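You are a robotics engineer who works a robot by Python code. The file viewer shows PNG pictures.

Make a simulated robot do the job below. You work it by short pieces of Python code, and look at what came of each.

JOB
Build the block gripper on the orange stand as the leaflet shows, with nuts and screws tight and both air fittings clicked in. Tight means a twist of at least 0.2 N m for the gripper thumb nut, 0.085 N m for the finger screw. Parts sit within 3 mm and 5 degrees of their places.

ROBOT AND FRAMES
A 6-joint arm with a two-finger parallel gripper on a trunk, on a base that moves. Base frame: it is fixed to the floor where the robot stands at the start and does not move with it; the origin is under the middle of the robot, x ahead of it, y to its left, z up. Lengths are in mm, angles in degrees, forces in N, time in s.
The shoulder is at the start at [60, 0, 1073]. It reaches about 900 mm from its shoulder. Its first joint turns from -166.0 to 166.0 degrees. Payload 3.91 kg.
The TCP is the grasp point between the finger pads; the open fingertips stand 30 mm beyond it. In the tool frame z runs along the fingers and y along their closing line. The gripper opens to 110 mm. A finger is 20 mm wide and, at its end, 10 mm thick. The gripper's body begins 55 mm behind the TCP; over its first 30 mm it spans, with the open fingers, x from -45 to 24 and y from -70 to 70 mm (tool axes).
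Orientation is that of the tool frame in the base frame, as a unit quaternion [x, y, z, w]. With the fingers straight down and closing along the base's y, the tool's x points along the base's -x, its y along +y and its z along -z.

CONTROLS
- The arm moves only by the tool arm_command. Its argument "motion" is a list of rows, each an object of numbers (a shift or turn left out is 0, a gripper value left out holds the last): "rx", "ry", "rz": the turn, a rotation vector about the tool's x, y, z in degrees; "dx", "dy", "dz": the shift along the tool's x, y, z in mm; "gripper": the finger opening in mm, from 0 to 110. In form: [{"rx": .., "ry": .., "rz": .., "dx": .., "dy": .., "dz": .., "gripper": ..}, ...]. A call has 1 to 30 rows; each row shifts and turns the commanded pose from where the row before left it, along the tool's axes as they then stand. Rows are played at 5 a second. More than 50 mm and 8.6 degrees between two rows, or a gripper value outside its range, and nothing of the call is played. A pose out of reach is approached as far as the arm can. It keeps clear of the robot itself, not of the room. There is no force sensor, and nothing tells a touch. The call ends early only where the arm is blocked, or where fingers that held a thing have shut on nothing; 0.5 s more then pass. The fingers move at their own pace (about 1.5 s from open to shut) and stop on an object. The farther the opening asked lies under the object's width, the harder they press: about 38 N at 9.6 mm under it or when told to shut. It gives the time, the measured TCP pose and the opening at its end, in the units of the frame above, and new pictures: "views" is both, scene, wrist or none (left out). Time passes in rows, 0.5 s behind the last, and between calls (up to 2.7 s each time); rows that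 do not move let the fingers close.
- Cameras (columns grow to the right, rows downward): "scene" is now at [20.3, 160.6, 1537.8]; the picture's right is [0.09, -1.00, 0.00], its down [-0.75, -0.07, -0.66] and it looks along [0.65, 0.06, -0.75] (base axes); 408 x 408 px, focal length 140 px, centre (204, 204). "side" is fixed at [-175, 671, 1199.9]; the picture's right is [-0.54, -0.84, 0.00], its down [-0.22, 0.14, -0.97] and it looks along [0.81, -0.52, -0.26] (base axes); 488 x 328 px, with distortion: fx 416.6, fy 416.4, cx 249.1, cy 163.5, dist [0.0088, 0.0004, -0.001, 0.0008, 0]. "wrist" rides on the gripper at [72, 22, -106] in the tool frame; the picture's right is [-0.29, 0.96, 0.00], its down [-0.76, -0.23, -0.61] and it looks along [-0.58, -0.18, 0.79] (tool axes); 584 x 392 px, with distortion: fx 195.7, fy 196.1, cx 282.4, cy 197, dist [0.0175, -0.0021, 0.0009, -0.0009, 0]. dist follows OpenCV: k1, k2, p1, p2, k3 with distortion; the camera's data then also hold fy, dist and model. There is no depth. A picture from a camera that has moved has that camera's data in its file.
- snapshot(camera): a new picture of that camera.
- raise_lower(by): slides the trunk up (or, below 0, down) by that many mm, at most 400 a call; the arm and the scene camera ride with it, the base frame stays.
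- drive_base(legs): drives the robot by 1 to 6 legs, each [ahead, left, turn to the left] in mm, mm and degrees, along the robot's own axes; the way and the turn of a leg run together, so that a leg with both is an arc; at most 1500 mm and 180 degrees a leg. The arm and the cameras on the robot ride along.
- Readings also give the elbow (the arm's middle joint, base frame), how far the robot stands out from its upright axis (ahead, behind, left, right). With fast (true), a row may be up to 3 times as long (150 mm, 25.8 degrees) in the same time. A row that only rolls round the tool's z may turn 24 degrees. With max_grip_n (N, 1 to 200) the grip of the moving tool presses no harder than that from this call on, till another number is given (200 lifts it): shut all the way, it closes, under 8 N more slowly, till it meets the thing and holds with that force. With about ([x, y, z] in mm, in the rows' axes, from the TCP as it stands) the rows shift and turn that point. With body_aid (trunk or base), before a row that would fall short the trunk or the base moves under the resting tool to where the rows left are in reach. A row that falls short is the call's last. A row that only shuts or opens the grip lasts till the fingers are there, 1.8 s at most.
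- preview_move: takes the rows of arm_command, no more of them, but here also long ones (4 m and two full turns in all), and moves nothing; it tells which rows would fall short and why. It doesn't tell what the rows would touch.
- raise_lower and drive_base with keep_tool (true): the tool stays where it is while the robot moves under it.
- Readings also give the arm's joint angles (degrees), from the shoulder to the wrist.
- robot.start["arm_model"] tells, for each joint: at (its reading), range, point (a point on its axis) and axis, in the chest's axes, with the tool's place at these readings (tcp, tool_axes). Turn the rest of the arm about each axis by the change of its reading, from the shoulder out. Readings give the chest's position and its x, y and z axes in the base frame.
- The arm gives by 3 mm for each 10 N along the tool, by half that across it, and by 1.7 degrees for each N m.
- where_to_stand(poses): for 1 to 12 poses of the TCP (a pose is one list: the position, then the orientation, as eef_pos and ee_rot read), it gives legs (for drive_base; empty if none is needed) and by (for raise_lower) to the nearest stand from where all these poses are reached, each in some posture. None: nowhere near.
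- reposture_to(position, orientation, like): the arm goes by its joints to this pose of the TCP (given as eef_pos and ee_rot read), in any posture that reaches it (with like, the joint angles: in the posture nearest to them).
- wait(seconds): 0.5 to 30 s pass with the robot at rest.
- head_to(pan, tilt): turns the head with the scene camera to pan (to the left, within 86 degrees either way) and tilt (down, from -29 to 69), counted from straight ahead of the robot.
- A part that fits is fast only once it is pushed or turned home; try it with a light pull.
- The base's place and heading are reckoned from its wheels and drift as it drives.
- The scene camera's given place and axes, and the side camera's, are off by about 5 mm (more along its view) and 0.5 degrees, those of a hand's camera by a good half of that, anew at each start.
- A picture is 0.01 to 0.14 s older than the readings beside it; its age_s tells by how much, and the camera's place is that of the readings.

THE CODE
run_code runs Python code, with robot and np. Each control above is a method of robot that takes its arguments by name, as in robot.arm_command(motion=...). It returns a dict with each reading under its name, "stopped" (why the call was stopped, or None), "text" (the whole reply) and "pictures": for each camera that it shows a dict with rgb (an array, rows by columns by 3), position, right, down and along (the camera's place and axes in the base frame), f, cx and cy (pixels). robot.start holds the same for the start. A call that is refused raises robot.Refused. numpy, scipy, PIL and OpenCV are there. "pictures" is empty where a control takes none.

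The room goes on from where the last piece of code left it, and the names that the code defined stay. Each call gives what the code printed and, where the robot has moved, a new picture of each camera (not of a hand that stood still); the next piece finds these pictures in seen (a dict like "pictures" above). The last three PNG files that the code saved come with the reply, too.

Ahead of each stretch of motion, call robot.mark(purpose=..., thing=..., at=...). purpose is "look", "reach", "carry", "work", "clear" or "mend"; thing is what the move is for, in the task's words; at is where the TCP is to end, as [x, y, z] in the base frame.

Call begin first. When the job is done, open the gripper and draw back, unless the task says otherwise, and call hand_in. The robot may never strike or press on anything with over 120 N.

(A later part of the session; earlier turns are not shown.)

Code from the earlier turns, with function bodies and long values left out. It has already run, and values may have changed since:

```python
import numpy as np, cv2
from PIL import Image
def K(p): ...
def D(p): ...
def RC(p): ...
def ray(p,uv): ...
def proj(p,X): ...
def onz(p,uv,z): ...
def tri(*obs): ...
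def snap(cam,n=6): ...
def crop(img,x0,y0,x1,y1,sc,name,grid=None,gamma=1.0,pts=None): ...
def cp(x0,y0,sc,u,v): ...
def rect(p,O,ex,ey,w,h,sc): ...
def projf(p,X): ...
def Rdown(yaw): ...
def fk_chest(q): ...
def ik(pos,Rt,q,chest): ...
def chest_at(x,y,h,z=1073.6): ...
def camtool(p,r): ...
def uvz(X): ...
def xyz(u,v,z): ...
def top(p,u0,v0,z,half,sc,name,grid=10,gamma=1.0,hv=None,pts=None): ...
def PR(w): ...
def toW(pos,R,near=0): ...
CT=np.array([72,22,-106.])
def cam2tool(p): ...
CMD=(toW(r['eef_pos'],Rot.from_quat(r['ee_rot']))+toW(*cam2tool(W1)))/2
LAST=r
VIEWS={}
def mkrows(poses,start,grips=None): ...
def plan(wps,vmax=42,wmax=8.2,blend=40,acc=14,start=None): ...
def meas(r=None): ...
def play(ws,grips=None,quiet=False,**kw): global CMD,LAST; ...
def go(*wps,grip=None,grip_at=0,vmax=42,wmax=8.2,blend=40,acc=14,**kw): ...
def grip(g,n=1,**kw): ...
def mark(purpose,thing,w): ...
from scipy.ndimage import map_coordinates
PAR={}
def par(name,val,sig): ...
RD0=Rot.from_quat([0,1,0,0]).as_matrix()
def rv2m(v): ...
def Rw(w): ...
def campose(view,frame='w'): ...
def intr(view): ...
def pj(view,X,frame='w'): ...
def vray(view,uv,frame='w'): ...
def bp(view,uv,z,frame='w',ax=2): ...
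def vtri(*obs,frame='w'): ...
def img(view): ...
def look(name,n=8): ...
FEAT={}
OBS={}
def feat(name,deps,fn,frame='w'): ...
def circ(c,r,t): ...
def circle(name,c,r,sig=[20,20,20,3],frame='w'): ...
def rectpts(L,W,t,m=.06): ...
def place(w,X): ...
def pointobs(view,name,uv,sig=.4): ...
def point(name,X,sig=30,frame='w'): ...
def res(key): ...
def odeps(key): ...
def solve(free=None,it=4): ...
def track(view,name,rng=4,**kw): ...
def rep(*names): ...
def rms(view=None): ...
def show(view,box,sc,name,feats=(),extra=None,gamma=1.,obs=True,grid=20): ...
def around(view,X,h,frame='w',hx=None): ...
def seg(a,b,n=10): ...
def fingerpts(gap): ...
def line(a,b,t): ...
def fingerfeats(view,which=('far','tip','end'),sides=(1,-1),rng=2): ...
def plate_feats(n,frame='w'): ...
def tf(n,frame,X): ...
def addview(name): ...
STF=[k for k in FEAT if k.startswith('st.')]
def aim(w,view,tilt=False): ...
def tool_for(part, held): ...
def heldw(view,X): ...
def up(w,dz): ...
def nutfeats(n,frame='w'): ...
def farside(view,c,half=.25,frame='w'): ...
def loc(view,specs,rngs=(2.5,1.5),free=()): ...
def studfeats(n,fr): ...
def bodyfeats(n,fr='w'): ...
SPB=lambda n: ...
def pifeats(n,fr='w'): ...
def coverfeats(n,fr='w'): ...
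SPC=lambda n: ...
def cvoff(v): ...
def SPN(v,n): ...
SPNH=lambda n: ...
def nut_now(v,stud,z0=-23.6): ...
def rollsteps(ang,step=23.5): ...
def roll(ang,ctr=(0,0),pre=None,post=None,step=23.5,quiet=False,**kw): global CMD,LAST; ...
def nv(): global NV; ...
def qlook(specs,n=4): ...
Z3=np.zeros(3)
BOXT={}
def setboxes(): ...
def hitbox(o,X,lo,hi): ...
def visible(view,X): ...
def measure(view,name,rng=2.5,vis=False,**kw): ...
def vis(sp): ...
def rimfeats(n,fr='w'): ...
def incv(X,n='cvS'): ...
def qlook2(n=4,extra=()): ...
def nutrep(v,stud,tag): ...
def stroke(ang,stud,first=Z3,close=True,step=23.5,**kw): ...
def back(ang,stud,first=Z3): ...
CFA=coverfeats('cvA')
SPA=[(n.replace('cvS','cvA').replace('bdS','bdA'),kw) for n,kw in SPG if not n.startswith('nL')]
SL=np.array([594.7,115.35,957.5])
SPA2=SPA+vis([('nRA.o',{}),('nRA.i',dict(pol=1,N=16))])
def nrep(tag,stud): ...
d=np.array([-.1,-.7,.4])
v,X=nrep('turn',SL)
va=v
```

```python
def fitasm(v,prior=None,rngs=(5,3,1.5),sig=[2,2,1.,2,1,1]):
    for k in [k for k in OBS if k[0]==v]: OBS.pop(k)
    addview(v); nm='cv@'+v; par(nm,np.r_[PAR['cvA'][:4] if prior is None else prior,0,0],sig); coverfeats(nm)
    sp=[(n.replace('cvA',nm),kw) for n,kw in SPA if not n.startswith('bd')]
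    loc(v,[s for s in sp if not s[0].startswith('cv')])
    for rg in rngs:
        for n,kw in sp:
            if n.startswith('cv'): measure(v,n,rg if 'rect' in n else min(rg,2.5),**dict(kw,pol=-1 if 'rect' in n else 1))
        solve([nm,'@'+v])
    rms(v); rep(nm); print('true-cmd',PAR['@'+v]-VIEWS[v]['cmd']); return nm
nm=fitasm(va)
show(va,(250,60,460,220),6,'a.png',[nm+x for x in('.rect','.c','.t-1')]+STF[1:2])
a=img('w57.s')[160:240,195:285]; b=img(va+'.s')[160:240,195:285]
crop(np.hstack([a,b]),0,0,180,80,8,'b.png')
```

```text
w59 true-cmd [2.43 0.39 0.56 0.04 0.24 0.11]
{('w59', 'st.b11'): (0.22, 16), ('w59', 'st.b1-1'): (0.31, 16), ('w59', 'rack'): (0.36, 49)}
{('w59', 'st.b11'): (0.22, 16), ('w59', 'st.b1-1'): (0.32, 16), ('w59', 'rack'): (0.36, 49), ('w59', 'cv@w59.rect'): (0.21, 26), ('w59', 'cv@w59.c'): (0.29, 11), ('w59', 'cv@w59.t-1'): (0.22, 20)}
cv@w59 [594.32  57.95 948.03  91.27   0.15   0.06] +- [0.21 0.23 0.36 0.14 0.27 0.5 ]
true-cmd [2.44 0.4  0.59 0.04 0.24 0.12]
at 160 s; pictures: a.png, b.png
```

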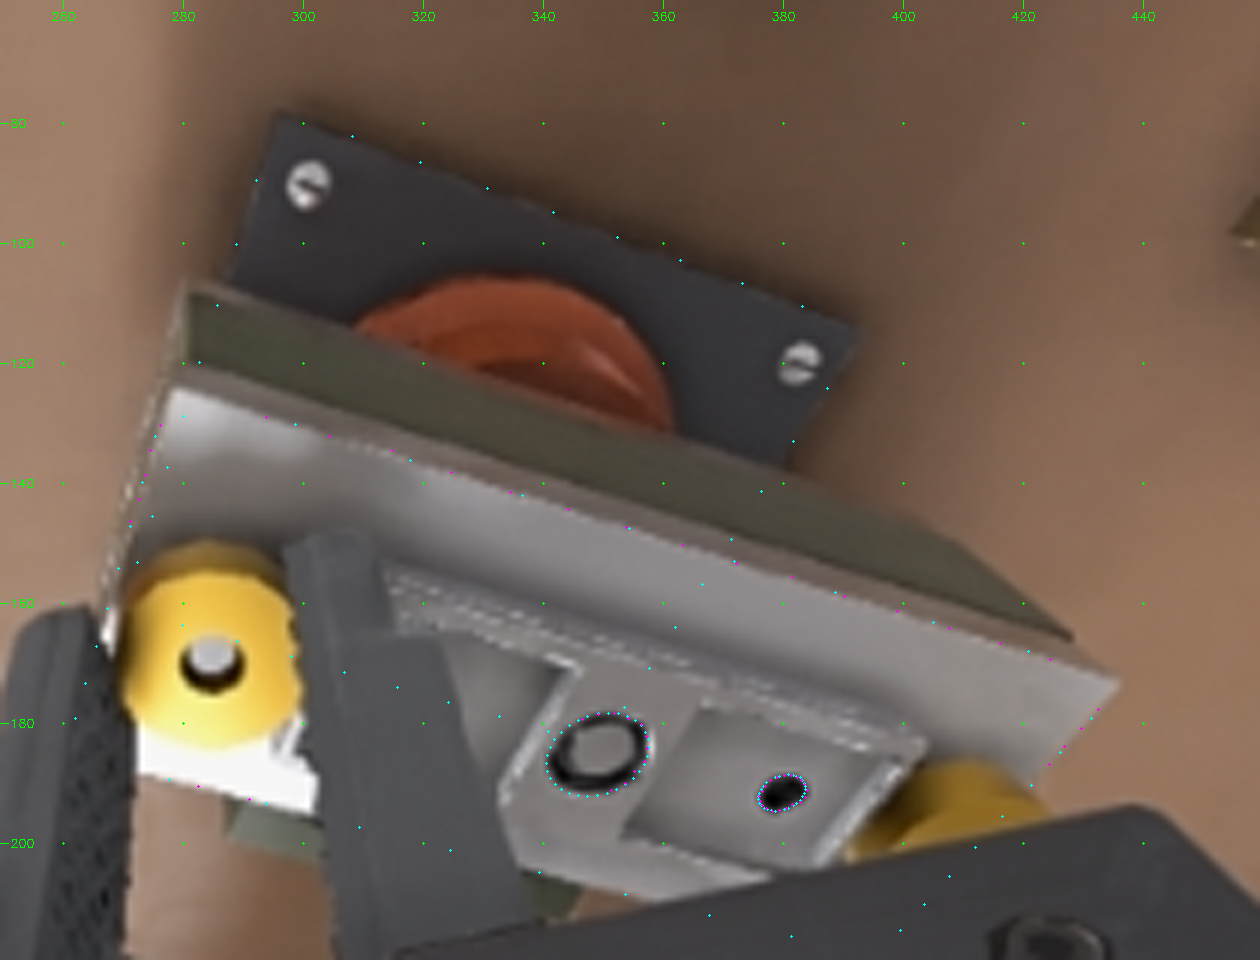

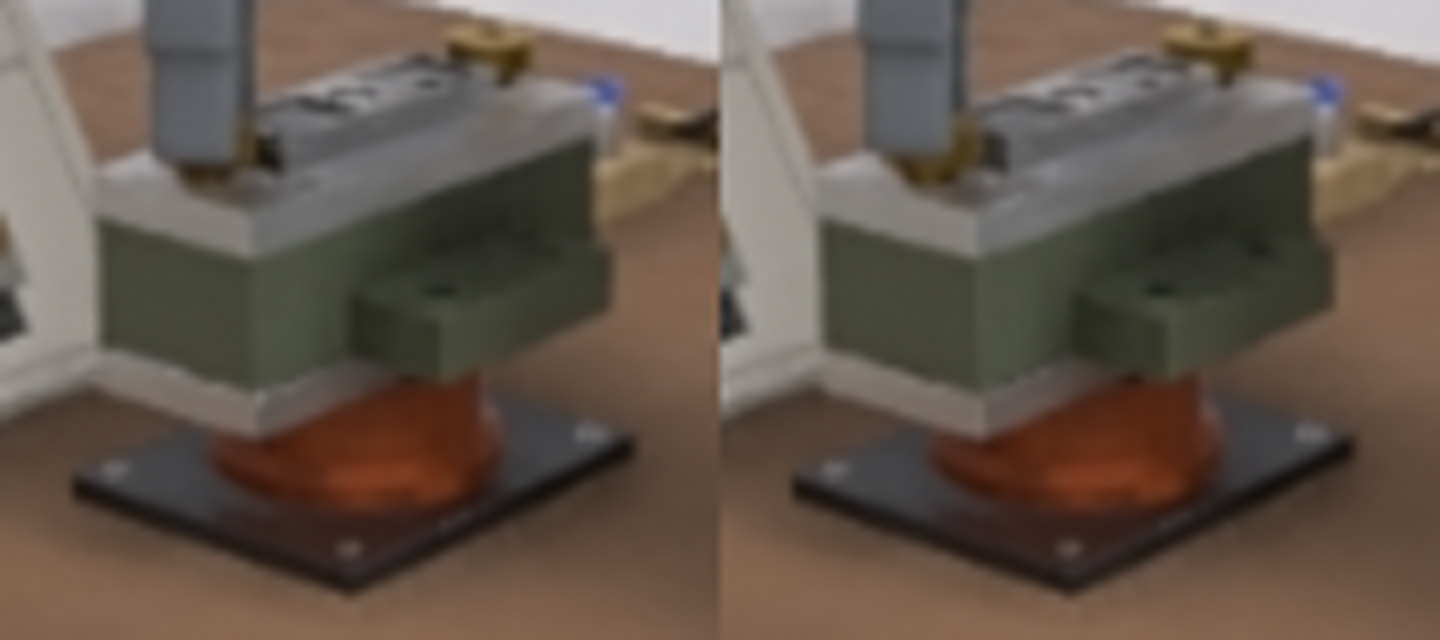

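```python
roll(-160,pre=[(Z3,35)],quiet=True)
v=nv(); look(v); nm=fitasm(v,PAR[nm][:4],rngs=(2.5,1.5))
def nutxy(v,z=963.2):
    c,X=nut_now(v,SL,-27); return bp(v,c,z)
X=nutxy(v); print(X,PAR['@'+v])
d=np.array([X[0]+.5,X[1],990.9])-PAR['@'+v][:3]; print(d)
if np.abs(d).max()<4:
    roll(90,pre=[(d,None),(Z3,0)],quiet=True,step=15)
    va=nv(); look(va); nm=fitasm(va,PAR[nm][:4]); print(nutxy(va),LAST['finger_gap'])
    show(va,(220,100,360,220),6,'a.png',[nm+x for x in('.rect','.c','.t1')])
```

```text
w60 eef-cmd [ 0.46 -1.5   1.    0.26 -0.03 -0.11] cam-cmd [ 1.77 -1.58  1.54  0.28  0.03 -0.04]
w60 true-cmd [ 0.84 -1.03  0.62  0.26 -0.   -0.09]
{('w60', 'st.b-11'): (0.23, 14), ('w60', 'rack'): (0.23, 49)}
{('w60', 'st.b-11'): (0.23, 14), ('w60', 'rack'): (0.23, 49), ('w60', 'cv@w60.rect'): (0.2, 28), ('w60', 'cv@w60.c'): (0.13, 20)}
cv@w60 [594.97  58.37 947.54  91.18  -0.1    0.19] +- [0.22 0.2  0.36 0.19 0.24 0.35]
true-cmd [ 0.83 -1.03  0.67  0.26 -0.   -0.09]
[593.2  114.94 963.2 ] [593.97 114.28 990.87  15.29  -0.    -0.09]
[-0.27  0.66  0.03]
w61 eef-cmd [ 1.25  1.45  1.97 -0.12  0.06 -0.1 ] cam-cmd [ 2.26  1.55  1.49  0.11 -0.04 -0.08]
w61 true-cmd [ 1.99  1.09  1.44 -0.01 -0.   -0.11]
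{('w61', 'st.b11'): (0.25, 14), ('w61', 'st.b-11'): (0.56, 16)}
{('w61', 'st.b11'): (0.25, 14), ('w61', 'st.b-11'): (0.55, 16), ('w61', 'cv@w61.rect'): (0.17, 8), ('w61', 'cv@w61.c'): (0.18, 12)}
cv@w61 [594.86  57.87 948.23  90.13   0.37  -0.33] +- [0.29 0.63 0.58 0.54 0.85 0.92]
true-cmd [ 2.01  1.05  1.31 -0.01  0.   -0.11]
[595.53 115.07 963.2 ] 24.2
at 165 s; pictures: scene, wrist, side, a.png
```

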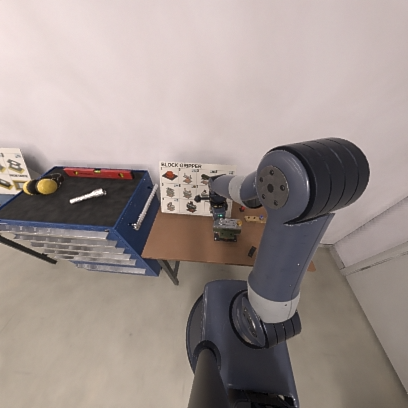

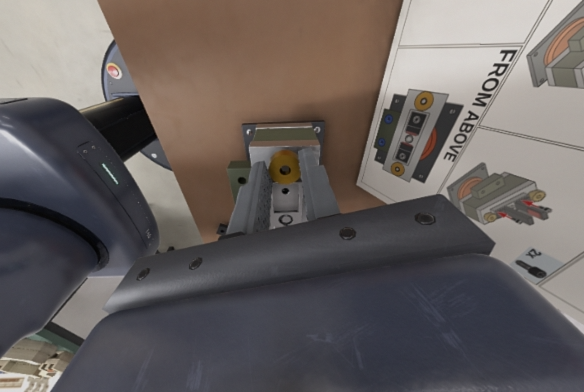

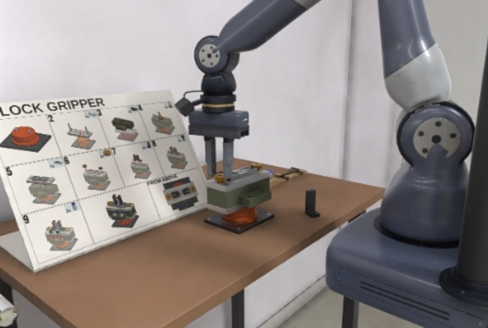

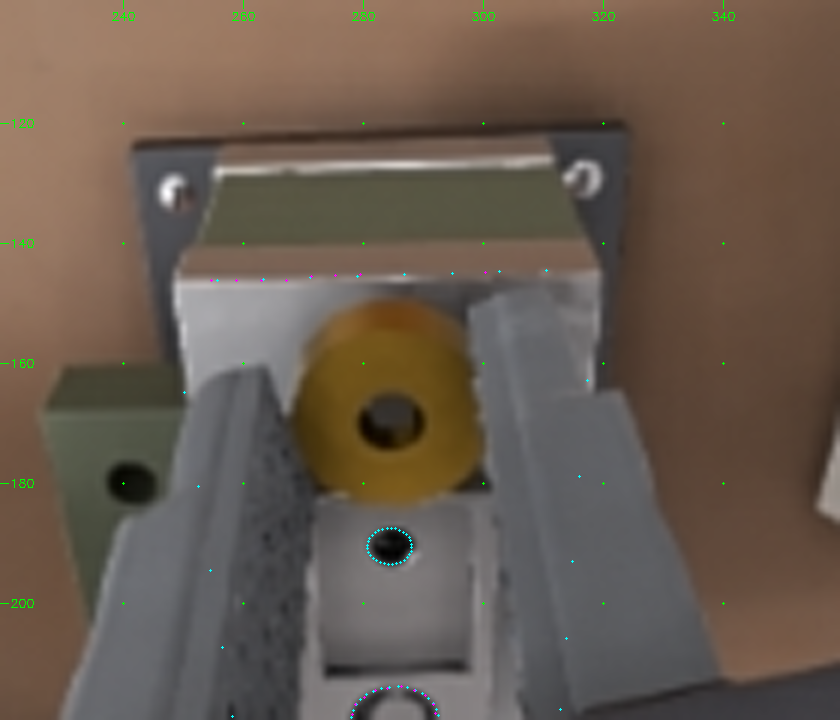

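```python
ims=[]
for vv in ('w36','w38','w40','w42','w43','w58','w59','w60','w61'):
    c,_=nut_now(vv,SL,-27); M=np.array([[1/20,0,c[0]-8],[0,1/20,c[1]-8]])
    a=cv2.warpAffine(img(vv),M,(320,320),flags=cv2.INTER_CUBIC|cv2.WARP_INVERSE_MAP)
    pr=a[:,140:180,2].astype(float).mean(1); g=-(pr[12:]-pr[:-12]); k=np.argmax(g[130:230])+130+6
    w=np.maximum(g[k-6-15:k-6+16]-g[k-6]*.5,0); k2=k+(w*np.arange(-15,16)).sum()/w.sum()
    print(vv,c,'stud far edge px below centre',round((k2-160)/20,2)); a=(255*(a/255.)**.7).astype(np.uint8); cv2.putText(a,vv,(5,20),0,.6,(255,255,255),1); ims.append(a)
Image.fromarray(np.vstack([np.hstack(ims[:5]),np.hstack(ims[5:]+[ims[0]*0])])).save('a.png')
```

```text
w36 [283.27 170.45] stud far edge px below centre -0.07
w38 [283.78 169.42] stud far edge px below centre 0.68
w40 [283.33 166.43] stud far edge px below centre 1.14
w42 [281.19 167.06] stud far edge px below centre 1.17
w43 [283.23 167.93] stud far edge px below centre 0.86
w58 [285.35 169.07] stud far edge px below centre 0.6
w59 [284.91 170.28] stud far edge px below centre 1.36
w60 [284.74 167.12] stud far edge px below centre 0.87
w61 [284.79 169.85] stud far edge px below centre 0.95
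at 165 s; pictures: a.png
```

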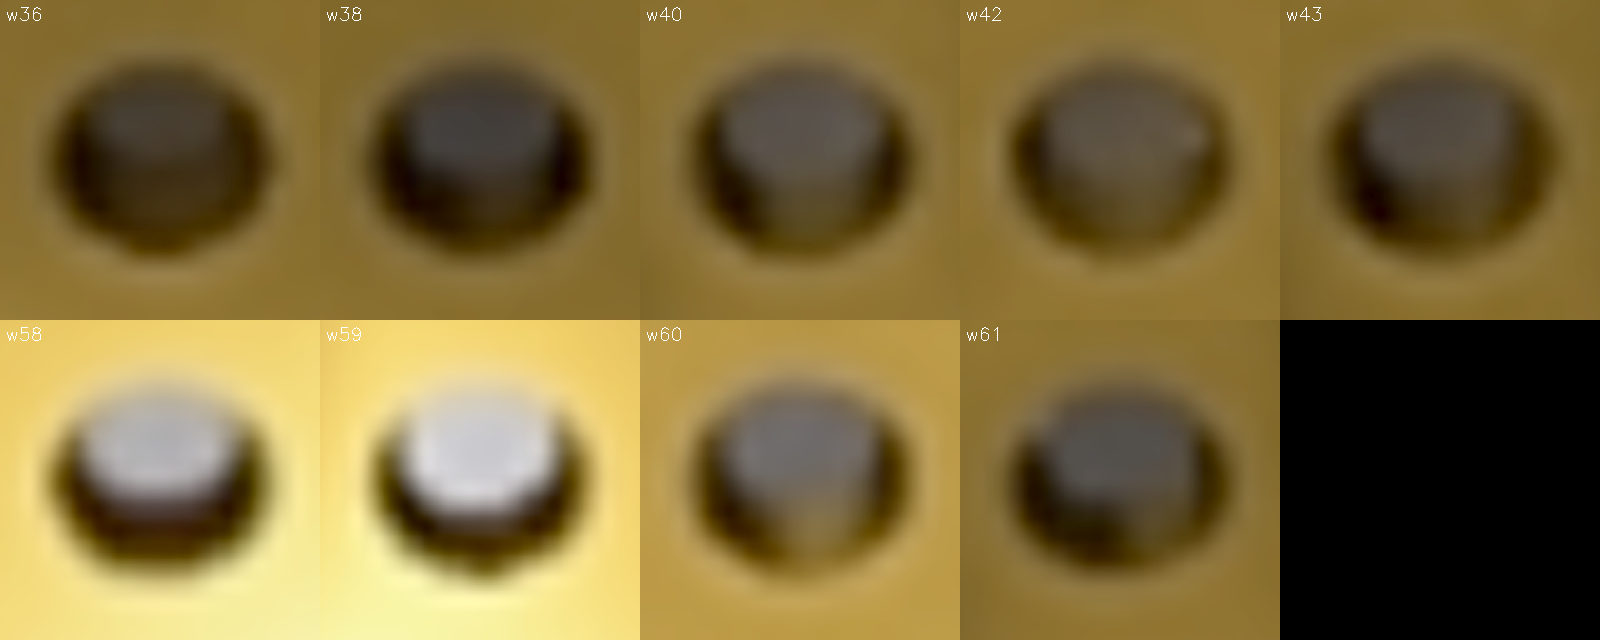

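```python
d=np.array([594.75,118.0,986.9])-PAR['@'+va][:3]; print(d)
roll(33,ctr=(3,0),pre=[(Z3,34),(d*[1,1,0],None),(d*[0,0,1],None),(Z3,None),(Z3,0)],step=8,quiet=True)
va=nv(); look(va); nm=fitasm(va,PAR[nm][:4],rngs=(2.5,1.5)); print(nutxy(va),LAST['finger_gap'])
show(va,(220,100,360,220),6,'a.png',[nm+x for x in('.rect','.c','.t1')])
```

```text
[-0.13  0.98 -4.64]
w62 eef-cmd [ 0.61 -0.19  1.51  0.75 -0.24  0.08] cam-cmd [ 1.77 -0.67  0.57  0.88 -0.36  0.01]
w62 true-cmd [ 1.46 -0.69  0.71  0.66 -0.2   0.02]
{('w62', 'st.b11'): (0.25, 16), ('w62', 'st.b1-1'): (0.18, 16), ('w62', 'rack'): (0.17, 16)}
{('w62', 'st.b11'): (0.25, 16), ('w62', 'st.b1-1'): (0.18, 16), ('w62', 'rack'): (0.17, 16), ('w62', 'cv@w62.rect'): (0.1, 10)}
cv@w62 [594.53  58.45 948.65  88.69  -0.06   0.35] +- [0.53 0.52 0.86 0.52 0.91 0.89]
true-cmd [ 1.45 -0.71  0.66  0.66 -0.2   0.01]
[595.56 114.76 963.2 ] 23.0
at 168 s; pictures: scene, wrist, side, a.png
```

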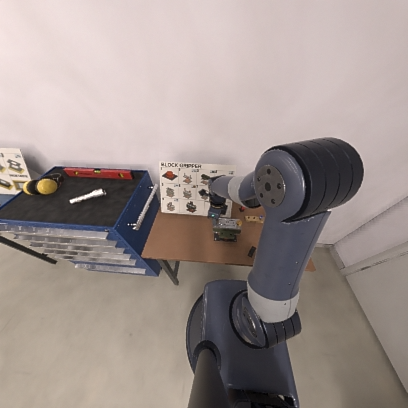

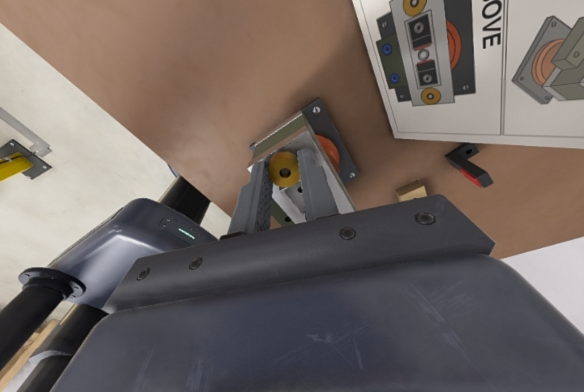

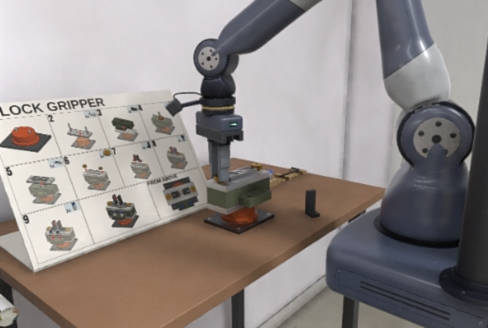

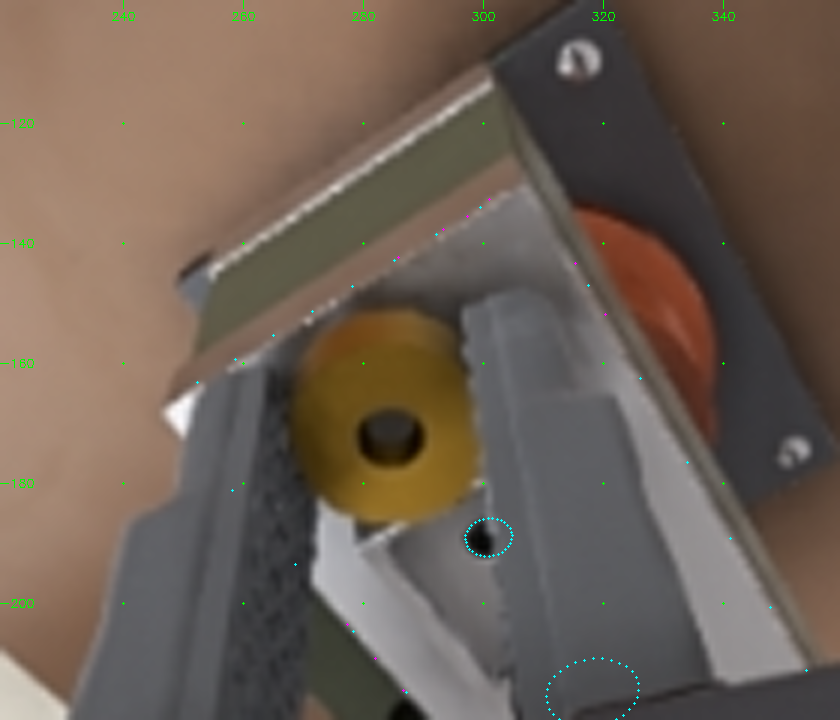

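```python
for rg in (2,1.2):
    measure('w22','cvH.rim0',rg,tr=[(.5,.75)],N=40); measure('w31','cvS.rim',rg,tr=[(.75,1)],N=40); solve(['rimdim'])
rep('rimdim')
for vv,cvp in (('w43',PAR['cv@w43'][:4]),(va,PAR[nm][:4]),(va,[594.7,58.3,948.4,89.3])):
    w=PAR['@'+vv]
    C=np.array([(place(cvp,[sx*42.7,sy*14.5,10])[0]-w[:3])@Rw(w) for sx in(1,-1) for sy in(1,-1)]); print(vv,C[np.abs(C[:,0])<30])
print('front corner seen',bp(va,cp(220,100,6,363,546),PAR['@'+va][2]-958.4,'t'))
print('w43 corners seen',bp('w43',cp(230,100,8,198,480),PAR['@w43'][2]-958.4,'t'),bp('w43',cp(230,100,8,476,308),PAR['@w43'][2]-958.4,'t'))
```

```text
rimdim [86.24 30.01 10.  ] +- [0.07 1.96 2.28]
w43 [[ 12.26 -18.2   28.72]
 [ 20.5    9.61  28.76]]
w62 [[-18.38  -9.82  27.66]
 [-10.39  18.06  27.62]]
w62 [[-18.76 -10.01  27.91]
 [-10.47  17.78  27.88]]
front corner seen [-19.13  -9.06  27.84]
w43 corners seen [ 12.57 -19.14  28.8 ] [20.77  9.81 28.8 ]
at 168 s; pictures: none, as the robot has not moved
```

```python
roll(-28,ctr=(3,0),pre=[(np.array([0,1.5,0]),33)],step=10,quiet=True)
v=nv(); look(v); nm=fitasm(v,np.array([594.7,58.3,948.4,89.3]),rngs=(2.5,1.5)); X=nutxy(v); print(X,PAR['@'+v])
y=np.radians(CMD[3]); d=np.r_[X[:2]-4*np.array([np.cos(y),np.sin(y)]),986.5]-PAR['@'+v][:3]; print(d); vb0=v
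if np.abs(d).max()<3:
    roll(24,ctr=(4,0),pre=[(d,None),(Z3,0),(Z3,None)],step=8,quiet=True)
    va=nv(); look(va); nm=fitasm(va,PAR[nm][:4],rngs=(2.5,1.5)); print(nutxy(va),LAST['finger_gap'])
    w=PAR['@'+va]; C=np.array([(place(PAR[nm][:4],[sx*43,sy*15,10])[0]-w[:3])@Rw(w) for sx in(1,) for sy in(1,-1)]); print('rim corners in tool frame',C)
    show(va,(220,100,360,220),6,'a.png',[nm+x for x in('.rect','.c','.t1')])
```

```text
w63 eef-cmd [ 0.65 -0.61  3.11  0.26 -0.28  0.24] cam-cmd [ 1.97 -1.45  2.42  0.35 -0.25  0.24]
w63 true-cmd [ 1.33 -1.08  2.34  0.21 -0.21  0.14]
{('w63', 'st.b11'): (0.37, 16), ('w63', 'st.b-11'): (0.41, 14)}
{('w63', 'st.b11'): (0.37, 16), ('w63', 'st.b-11'): (0.41, 14), ('w63', 'cv@w63.c'): (0.21, 7), ('w63', 'cv@w63.t1'): (0.17, 20), ('w63', 'cv@w63.rect'): (0.18, 6)}
cv@w63 [594.9   57.91 948.58  90.45   1.01   0.41] +- [0.35 0.55 0.51 0.42 0.7  0.92]
true-cmd [ 1.32 -1.1   2.31  0.21 -0.21  0.14]
[594.75 115.06 963.2 ] [594.32 117.4  987.9  -79.76  -0.21   0.14]
[-0.26  1.6  -1.4 ]
w64 eef-cmd [ 0.72 -0.52  1.21  0.15 -0.48  0.18] cam-cmd [ 2.11 -1.05  1.97  0.3  -0.49  0.11]
w64 true-cmd [ 1.35 -1.38  1.54  0.16 -0.39  0.06]
{('w64', 'st.b11'): (0.25, 16), ('w64', 'st.b1-1'): (0.24, 16)}
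{('w64', 'st.b11'): (0.25, 16), ('w64', 'st.b1-1'): (0.24, 16), ('w64', 'cv@w64.rect'): (0.04, 6)}
cv@w64 [594.31  58.45 948.74  89.33   0.07   0.14] +- [0.66 0.6  0.9  0.66 0.94 0.95]
true-cmd [ 1.35 -1.4   1.51  0.17 -0.39  0.06]
[596.93 120.7  963.2 ] 23.3
rim corners in tool frame [[-20.14 -11.38  27.1 ]
 [-13.33  17.84  27.02]]
at 172 s; pictures: scene, wrist, side, a.png
```

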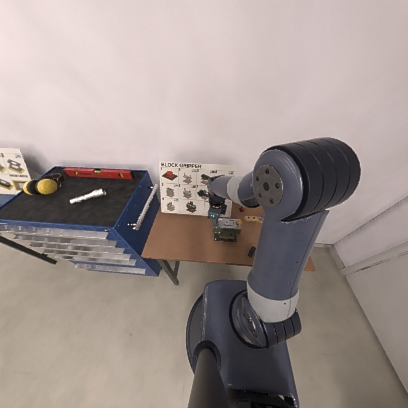

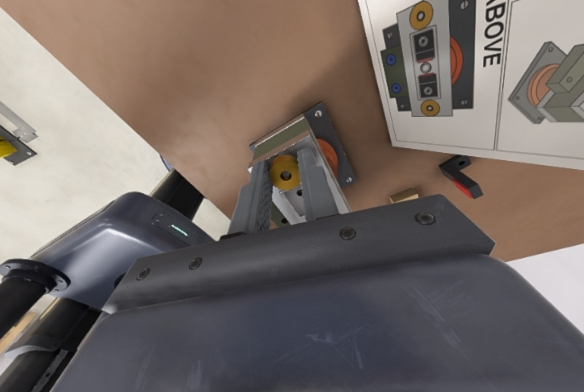

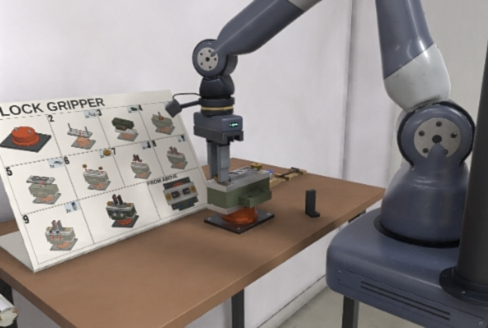

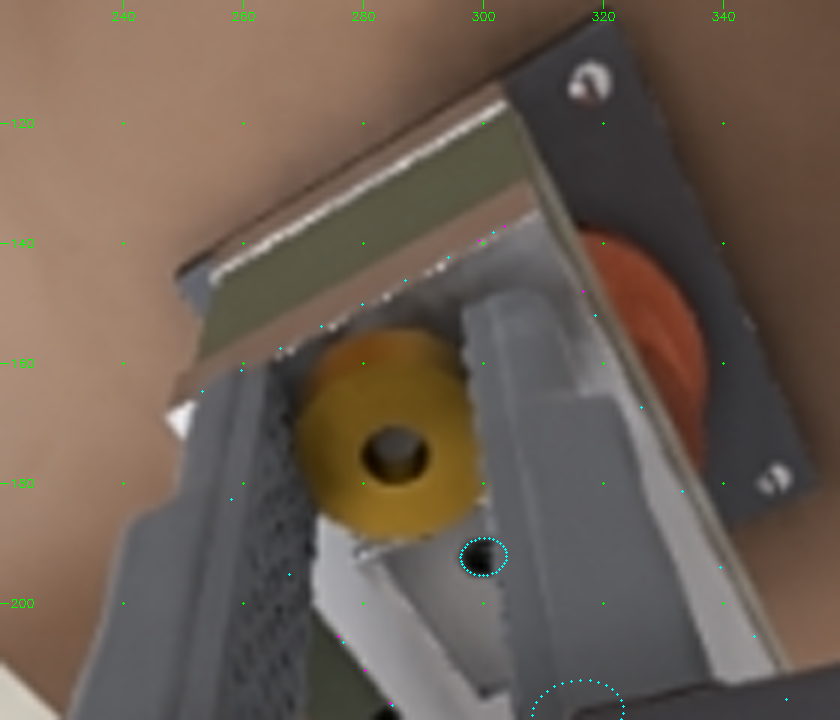

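```python
SPST=vis([('st.b'+b,dict(pol=-1,N=16,wt=.6)) for b in('11','1-1','-11','-1-1')]+[('rack',dict(pol=-1,N=60))])
for k in range(3):
    roll(2.5,ctr=(4,0),quiet=True); v=qlook(SPST); p=VIEWS[v]
    print(v,'fit',PAR['@'+v]-CMD,'read',(p['eef']+p['camw'])/2-p['cmd'],LAST['finger_gap'],LAST['joint angles'])
    if PAR['@'+v][3]-CMD[3]>1.0: break
ims=[]
for vv in ('w62','w63','w64',v):
    show(vv,(255,140,315,200),7,'a.png',gamma=.7); ims.append(np.array(Image.open('a.png')))
Image.fromarray(np.hstack(ims)).save('a.png')
```

```text
w65 fit [ 2.   -1.2   1.01  0.48 -0.19 -0.14] read [ 1.67 -0.64  1.22  0.59 -0.25 -0.16] 23.2 [-22.8, 25.6, 0.0, 100.5, -0.3, 53.8, 128.8]
w66 fit [ 2.02 -0.95  1.26  0.92 -0.19 -0.17] read [ 1.45 -0.7   1.84  1.12 -0.3  -0.2 ] 23.2 [-22.9, 25.7, 0.0, 100.5, -0.4, 53.8, 130.9]
w67 fit [ 2.2  -0.64  0.96  0.95  0.06 -0.18] read [ 1.23 -0.11  1.79  1.12  0.03 -0.24] 23.6 [-22.7, 25.6, 0.0, 100.5, -0.1, 53.6, 133.1]
at 173 s; pictures: scene, wrist, side, a.png
```

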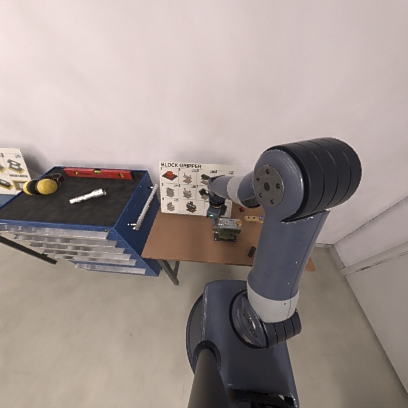

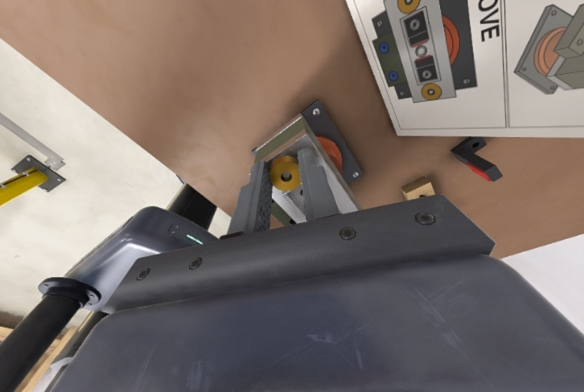

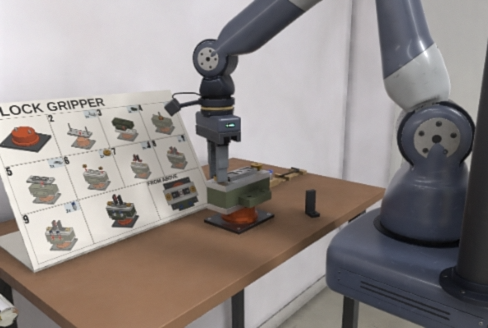

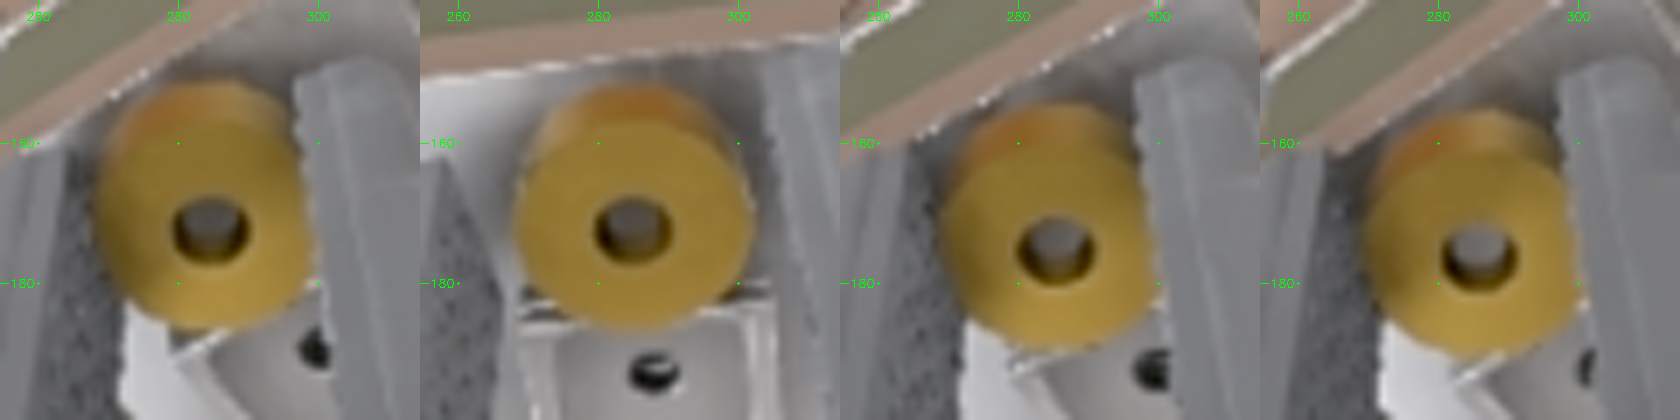

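```python
va=v; mark('clear','second thumb nut',up(CMD,22))
play([CMD+[0,1,0,0,0,0],CMD+[0,1,4,0,0,0],CMD+[0,1,13,0,0,0],CMD+[0,0,22,0,0,0]],[40,None,None,None],quiet=True)
v=qlook(SPST,8); print('spring-back',PAR['@'+va][3]-PAR['@'+v][3])
BOXT.clear()
def tile(items,name,cols=3):
    ims=[]
    for (vv,box,sc,kw) in items:
        show(vv,box,sc,name,**kw); a=np.array(Image.open(name)); cv2.putText(a,vv,(30,45),0,.7,(255,255,255),2); ims.append(a)
    H=max(a.shape[0] for a in ims);W_=max(a.shape[1] for a in ims)
    ims=[np.pad(a,((0,H-a.shape[0]),(0,W_-a.shape[1]),(0,0))) for a in ims]
    while len(ims)%cols: ims.append(ims[0]*0)
    Image.fromarray(np.vstack([np.hstack(ims[i:i+cols]) for i in range(0,len(ims),cols)])).save(name)
tile([(vv,around(vv,[765,-45,877],38),7,dict(gamma=.55,grid=10)) for vv in('w2','w5','w13','w42','w44',v)],'a.png')
tile([(vv,around(vv,[487,-68,877],38),7,dict(gamma=.55,grid=10)) for vv in('w1','w28','w40','w42','w47','w39')],'b.png')
```

```text
spring-back 0.8691203426762399
at 175 s; pictures: scene, wrist, side, a.png
```

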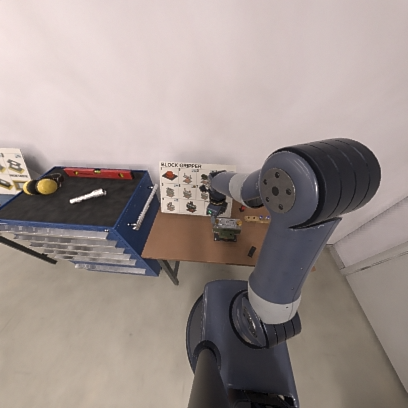

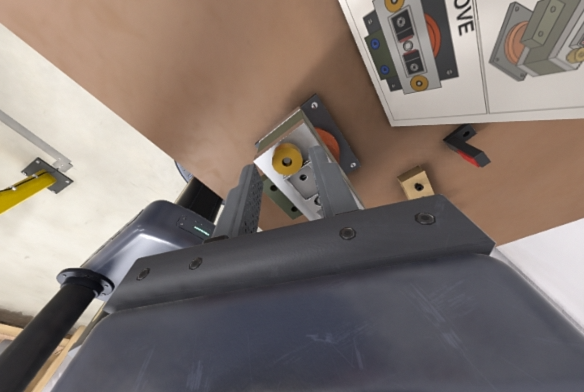

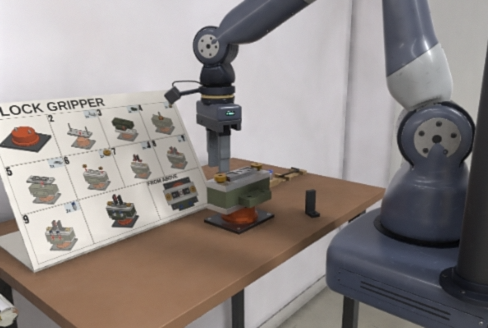

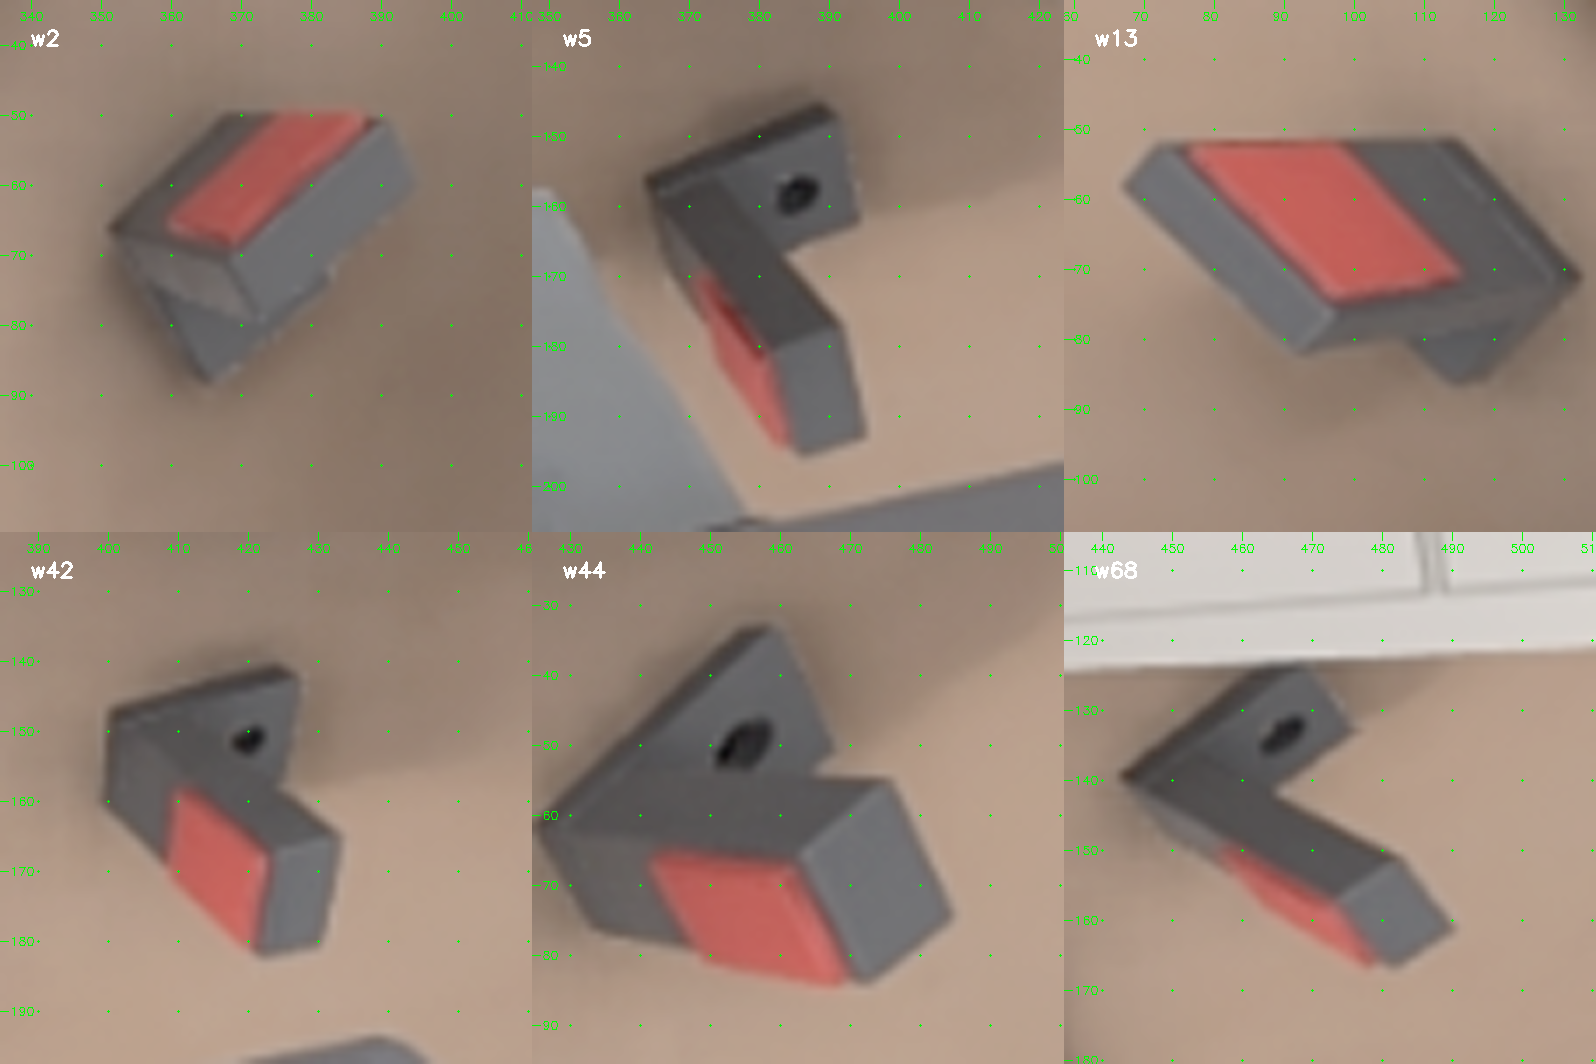

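```python
vs=('w2','w5','w13','w42','w44','w68')
def tp(vv,X,Y):
    i=vs.index(vv); b=around(vv,[765,-45,877],38); return (vv,cp(b[0],b[1],7,X-532*(i%3),Y-532*(i//3)))
Q={'hole':vtri(tp('w5',798,194),tp('w42',248,740),tp('w44',745,745),tp('w68',1283,734)),
'topInL':vtri(tp('w5',772,350),tp('w2',384,118),tp('w44',798,855),tp('w13',1339,311)),
'topInR':vtri(tp('w5',800,459),tp('w2',228,256),tp('w44',865,987),tp('w13',1160,143)),
'topOutL':vtri(tp('w5',842,326),tp('w2',418,182),tp('w44',889,778),tp('w13',1301,355)),
'topOutR':vtri(tp('w5',868,436),tp('w2',260,322),tp('w44',954,915),tp('w13',1121,186)),
'botInL':vtri(tp('w5',643,178),tp('w42',108,708),tp('w13',1582,276)),
'botInR':vtri(tp('w2',108,229),tp('w44',592,930),tp('w13',1454,138)),
'footR':vtri(tp('w2',208,386),tp('w5',861,222),tp('w44',835,748))}
for k,x in Q.items(): print(k,*x)
# leaflet's right edge
print(vtri(('w5',cp(60,0,4,1027,447)),('w13',cp(100,0,4,398,465)),('w40',cp(200,60,5,849,379))))
print([bp('w5',uv,24.5,ax=1) for uv in (cp(300,0,5,700,632),cp(300,0,5,1418,786))],bp('w68.s',cp(0,80,5,850,48),24.5,ax=1))
vs=('w1','w28','w40','w42','w47','w5')
tile([(vv,around(vv,[487,-68,877],38),7,dict(gamma=.55,grid=10)) for vv in vs],'b.png')
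```

```text
hole [771.08 -42.21 856.81] [array([-0.2, -0.2]), array([-0.1,  0.2]), array([ 0. , -0.2]), array([ 0.3, -0. ])]
topInL [748.43 -38.13 903.34] [array([-0.5, -0.1]), array([-0.2,  0.1]), array([ 0.1, -0.1]), array([-0.4,  0.2])]
topInR [753.44 -58.19 904.14] [array([-0.6,  0. ]), array([0.1, 0.3]), array([ 0.5, -0.1]), array([0.2, 0.2])]
topOutL [757.12 -35.58 903.9 ] [array([-0.5, -0.2]), array([0.1, 0.2]), array([-0.2,  0.2]), array([-0.6, -0. ])]
topOutR [762.89 -56.16 903.58] [array([-0.6, -0.2]), array([-0. ,  0.3]), array([0.2, 0.3]), array([-0. ,  0.4])]
botInL [748.77 -38.13 848.92] [array([-0.2, -0.1]), array([0.2, 0.1]), array([ 0. , -0.1])]
botInR [754.02 -58.28 848.76] [array([ 0., -0.]), array([ 0.7, -0. ]), array([0.7, 0.1])]
footR [782.53 -51.23 854.77] [array([0.3, 0.3]), array([-0.5, -0.1]), array([0.1, 0.3])]
(array([699.23,  26.12, 854.79]), [array([-0.1, -0.2]), array([-0.1,  0. ]), array([-0.1,  0.1])])
[array([762.77,  24.5 , 942.12]), array([782.72,  24.5 , 994.1 ])] [ 850.45   24.5  1113.95]
at 175 s; pictures: b.png
```

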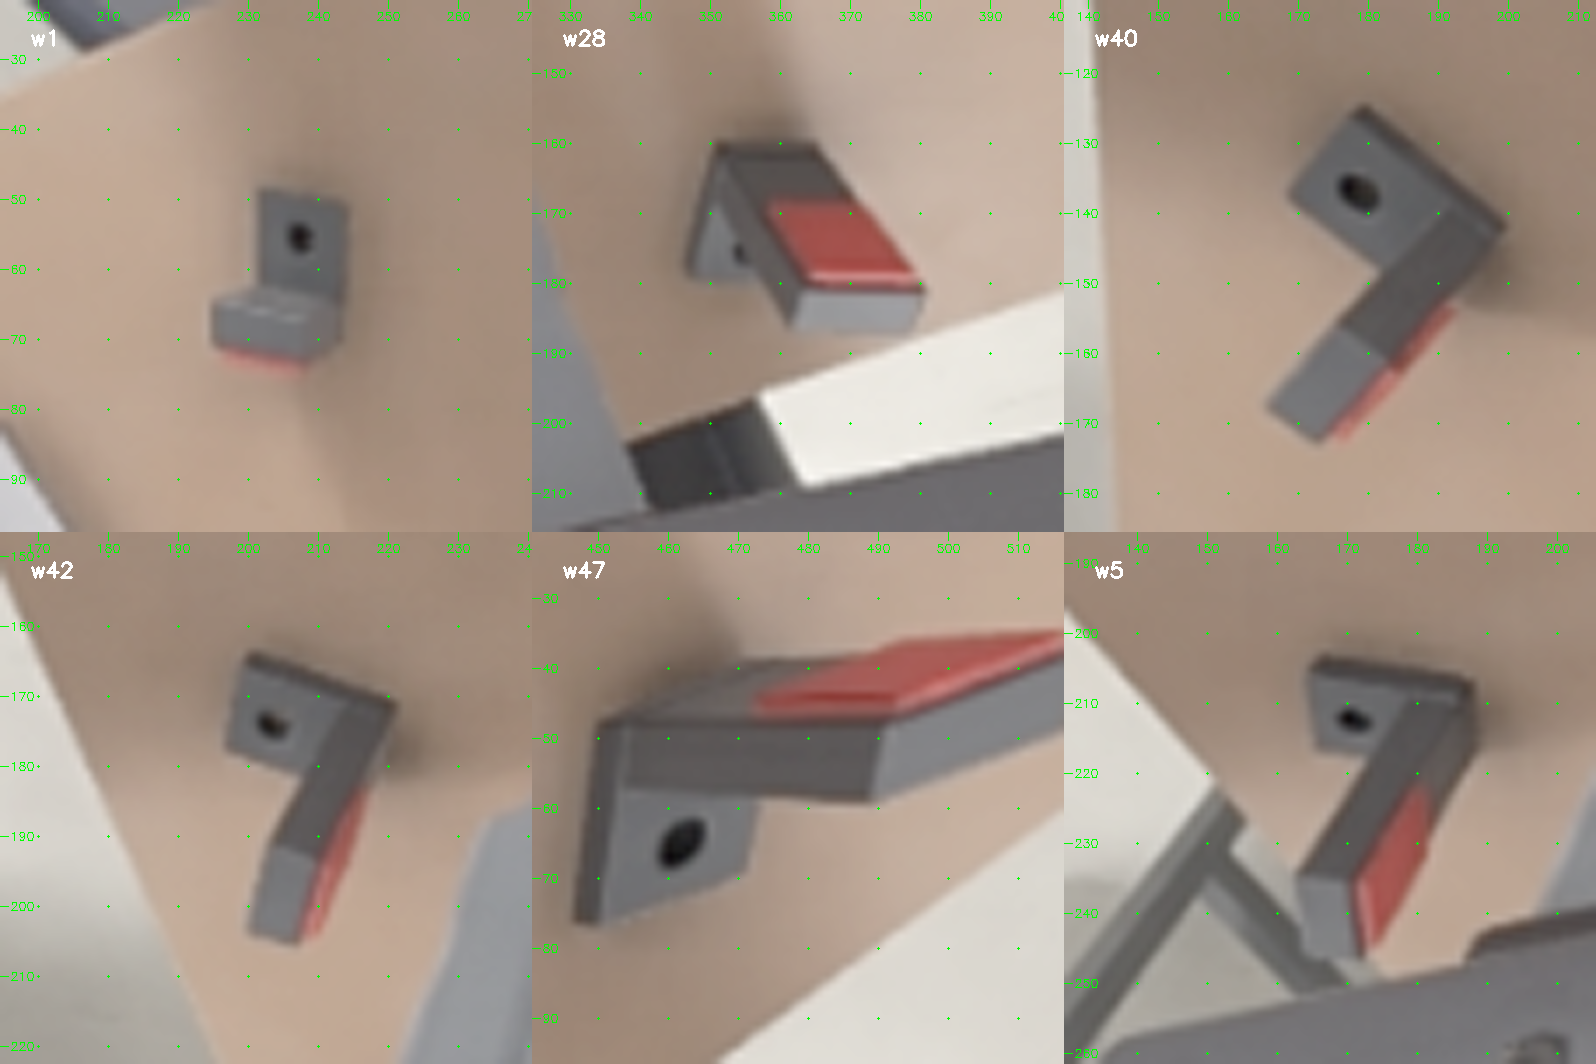

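```python
par('fgdim',[9.3,21,10.6,7.5,55,9.5,3.3],[1,1,1,1.5,2,1,.5])  # foot end, inner face, half width, foot thick, height, upright thick, hole r
def fg_edges():
    a,b,w,ft,H,ut,_=PAR['fgdim']; P=[(-a,0),(b,0),(b,H),(b-ut,H),(b-ut,ft),(-a,ft)]; E=[]
    for i,(x,z) in enumerate(P):
        x2,z2=P[(i+1)%6]
        E+=[([x,w,z],[x2,w,z2]),([x,-w,z],[x2,-w,z2]),([x,-w,z],[x,w,z])]
    return np.array(E,float)
def fg_boxes():
    a,b,w,ft,H,ut,_=PAR['fgdim']
    return [([-a,-w,0],[b,w,ft]),([b-ut,-w,0],[b,w,H]),([b,-w+.5,H-29],[b+2.8,w-.5,H-1])]
def edgepts(E,t,m=.12):
    n=len(E); k=np.minimum((t*n).astype(int),n-1); s=(t*n-k)*(1-2*m)+m; return E[k,0]*(1-s[:,None])+E[k,1]*s[:,None]
def fgfeats(n,fr='w'):
    feat(n+'.e',[n,'fgdim'],lambda t:tf(n,fr,edgepts(fg_edges(),t)),fr)
    feat(n+'.h',[n,'fgdim'],lambda t:tf(n,fr,circ([0,0,PAR['fgdim'][3]],PAR['fgdim'][6],t)),fr)
def rays(view,UV,fr):
    fx,fy,cx,cy,d=intr(view); nn=cv2.undistortPoints(np.array(UV,float)[:,None],np.array([[fx,0,cx],[0,fy,cy],[0,0,1]]),np.array(d))[:,0]
    c,R=campose(view,fr); D_=np.c_[nn,np.ones(len(nn))]@R.T
    if fr=='t' and view.endswith('.s'):
        w=PAR['@'+view[:-2]]; c=Rw(w).T@(c-w[:3]); D_=D_@Rw(w)
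    return c,D_
def topart(n,fr,X):
    X=np.atleast_2d(X); w=np.r_[PAR[n],np.zeros(6-len(PAR[n]))]
    if fr=='t': X=X@RD0
    return (X-w[:3])@(rv2m([0,0,w[3]])@rv2m([w[5],w[4],0]))
def silh(view,n,boxes,rng=2,N=108,minq=5,pol=1):
    name=n+'.e'; deps,fn,fr=FEAT[name]; t=(np.arange(N)+.5)/N
    X=fn(t); P=pj(view,X,fr); T=pj(view,fn(t+1e-5),fr)-P; T/=np.linalg.norm(T,axis=1)[:,None]+1e-12; Nn=np.c_[T[:,1],-T[:,0]]
    def hit(UV):
        c,D_=rays(view,np.clip(UV,-200,800),fr); o=topart(n,fr,c)[0]; Y=topart(n,fr,c+D_*3000)
        return np.any([hitbox(o,Y,np.array(lo),np.array(hi)) for lo,hi in boxes],0)
    h1,h2=hit(P+.4*Nn),hit(P-.4*Nn); Nn[h1]*=-1; ok=(h1!=h2)&~hit(P+2.5*Nn)
    v0=view[:-2] if view.endswith('.s') else view
    Xw=X if fr=='w' else PAR['@'+v0][:3]+X@Rw(PAR['@'+v0]).T
    I=img(view).astype(float).mean(2); ok&=visible(view,Xw)&(P[:,0]>3)&(P[:,1]>3)&(P[:,0]<I.shape[1]-4)&(P[:,1]<I.shape[0]-4)
    s=np.arange(-rng-.5,rng+.51,.1); Qq=P[:,None]+s[None,:,None]*Nn[:,None]; pr=map_coordinates(I,[Qq[...,1],Qq[...,0]],order=3,mode='nearest')
    G=pr[:,10:]-pr[:,:-10]; G=G*pol if pol else np.abs(G); sm=s[5:-5]; k=G.argmax(1); ok&=(k>0)&(k<len(sm)-1)&(G.max(1)>minq)
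    if ok.sum()>3: OBS[(view,name)]=dict(t=t[ok],M=(P+sm[k][:,None]*Nn)[ok],N=Nn[ok],w=min(1,np.sqrt(20/ok.sum()))/.2)
    else: OBS.pop((view,name),None)
hA=vtri(tp('w1',300,238),tp('w40',1358,191),tp('w47',682,843))[0]; print(hA)
par('fB',[771.1,-42.2,848.8,-164.5],[3,3,.7,5]); fgfeats('fB')
par('fA',[hA[0],hA[1],848.8,-25],[3,3,.7,5]); fgfeats('fA')
for rg in (2.5,1.5,1.2):
    for vv in ('w2','w5','w13','w44','w23','w43'): silh(vv,'fB',fg_boxes(),rg)
    for vv in ('w5','w42'): measure(vv,'fB.h',rg,pol=1,N=16)
    for vv in ('w1','w28','w40','w47','w5'): silh(vv,'fA',fg_boxes(),rg)
    for vv in ('w1','w40','w47','w5'): measure(vv,'fA.h',rg,pol=1,N=16)
    solve(['fA','fB','fgdim'])
rep('fA','fB','fgdim'); print({k:round(float(res(k).std()),2) for k in OBS if k[1][:2] in('fA','fB')})
# pockets
for rg in (1.5,1.2):
    measure('w22','cvH.pf-1',rg,tr=[(.25,.5),(.75,1)],N=40,pol=1); measure('w22','cvH.pk-1',rg,tr=[(0,.25),(.5,.75)],N=40,pol=1)
    measure('w31','cvS.pk-1',rg,tr=[(0,.38)],N=40,pol=1); measure('w31','cvS.pk1',rg,tr=[(0,.5)],N=40,pol=1); measure('w21','cv.pk1',rg,tr=[(0,.25)],N=40,pol=1);measure('w21','cv.pk-1',rg,tr=[(0,.25),(.5,.75)],N=40,pol=1)
    solve(['pock','rimdim'])
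rep('pock','rimdim')
tile([('w22',(230,100,325,200),8,dict(feats=['cvH.pk-1','cvH.pf-1'])),('w47',(275,70,370,170),8,dict(feats=['cvA.pk1','cvA.pf1']))],'a.png',2)
show('w68.s',(150,60,270,190),8,'b.png',extra=pj('w68.s',np.vstack([rectpts(48,140,np.arange(40)/40,0)+[0,0,-55],[CT]]),'t'),gamma=.7)
```

```text
[ 644.87   32.28 1033.12]
fA [642.92  32.9  852.29 -21.89] +- [0.09 0.13 0.31 0.51]
fB [ 771.44  -42.85  848.93 -165.25] +- [0.09 0.04 0.13 0.16]
fgdim [ 8.28 21.16 10.79  7.33 54.98  9.55  3.17] +- [0.09 0.1  0.03 0.15 0.16 0.08 0.05]
{('w2', 'fB.e'): 0.38, ('w5', 'fB.e'): 0.27, ('w13', 'fB.e'): 0.23, ('w44', 'fB.e'): 0.16, ('w23', 'fB.e'): 0.21, ('w43', 'fB.e'): 0.34, ('w5', 'fB.h'): 0.23, ('w42', 'fB.h'): 0.27, ('w5', 'fA.e'): 0.48, ('w40', 'fA.h'): 0.53, ('w47', 'fA.h'): 0.03}
pock [24.95 31.73 23.59] +- [0.03 0.06 0.08]
rimdim [86.24 29.85  9.82] +- [0.07 0.12 0.06]
at 175 s; pictures: a.png, b.png
```

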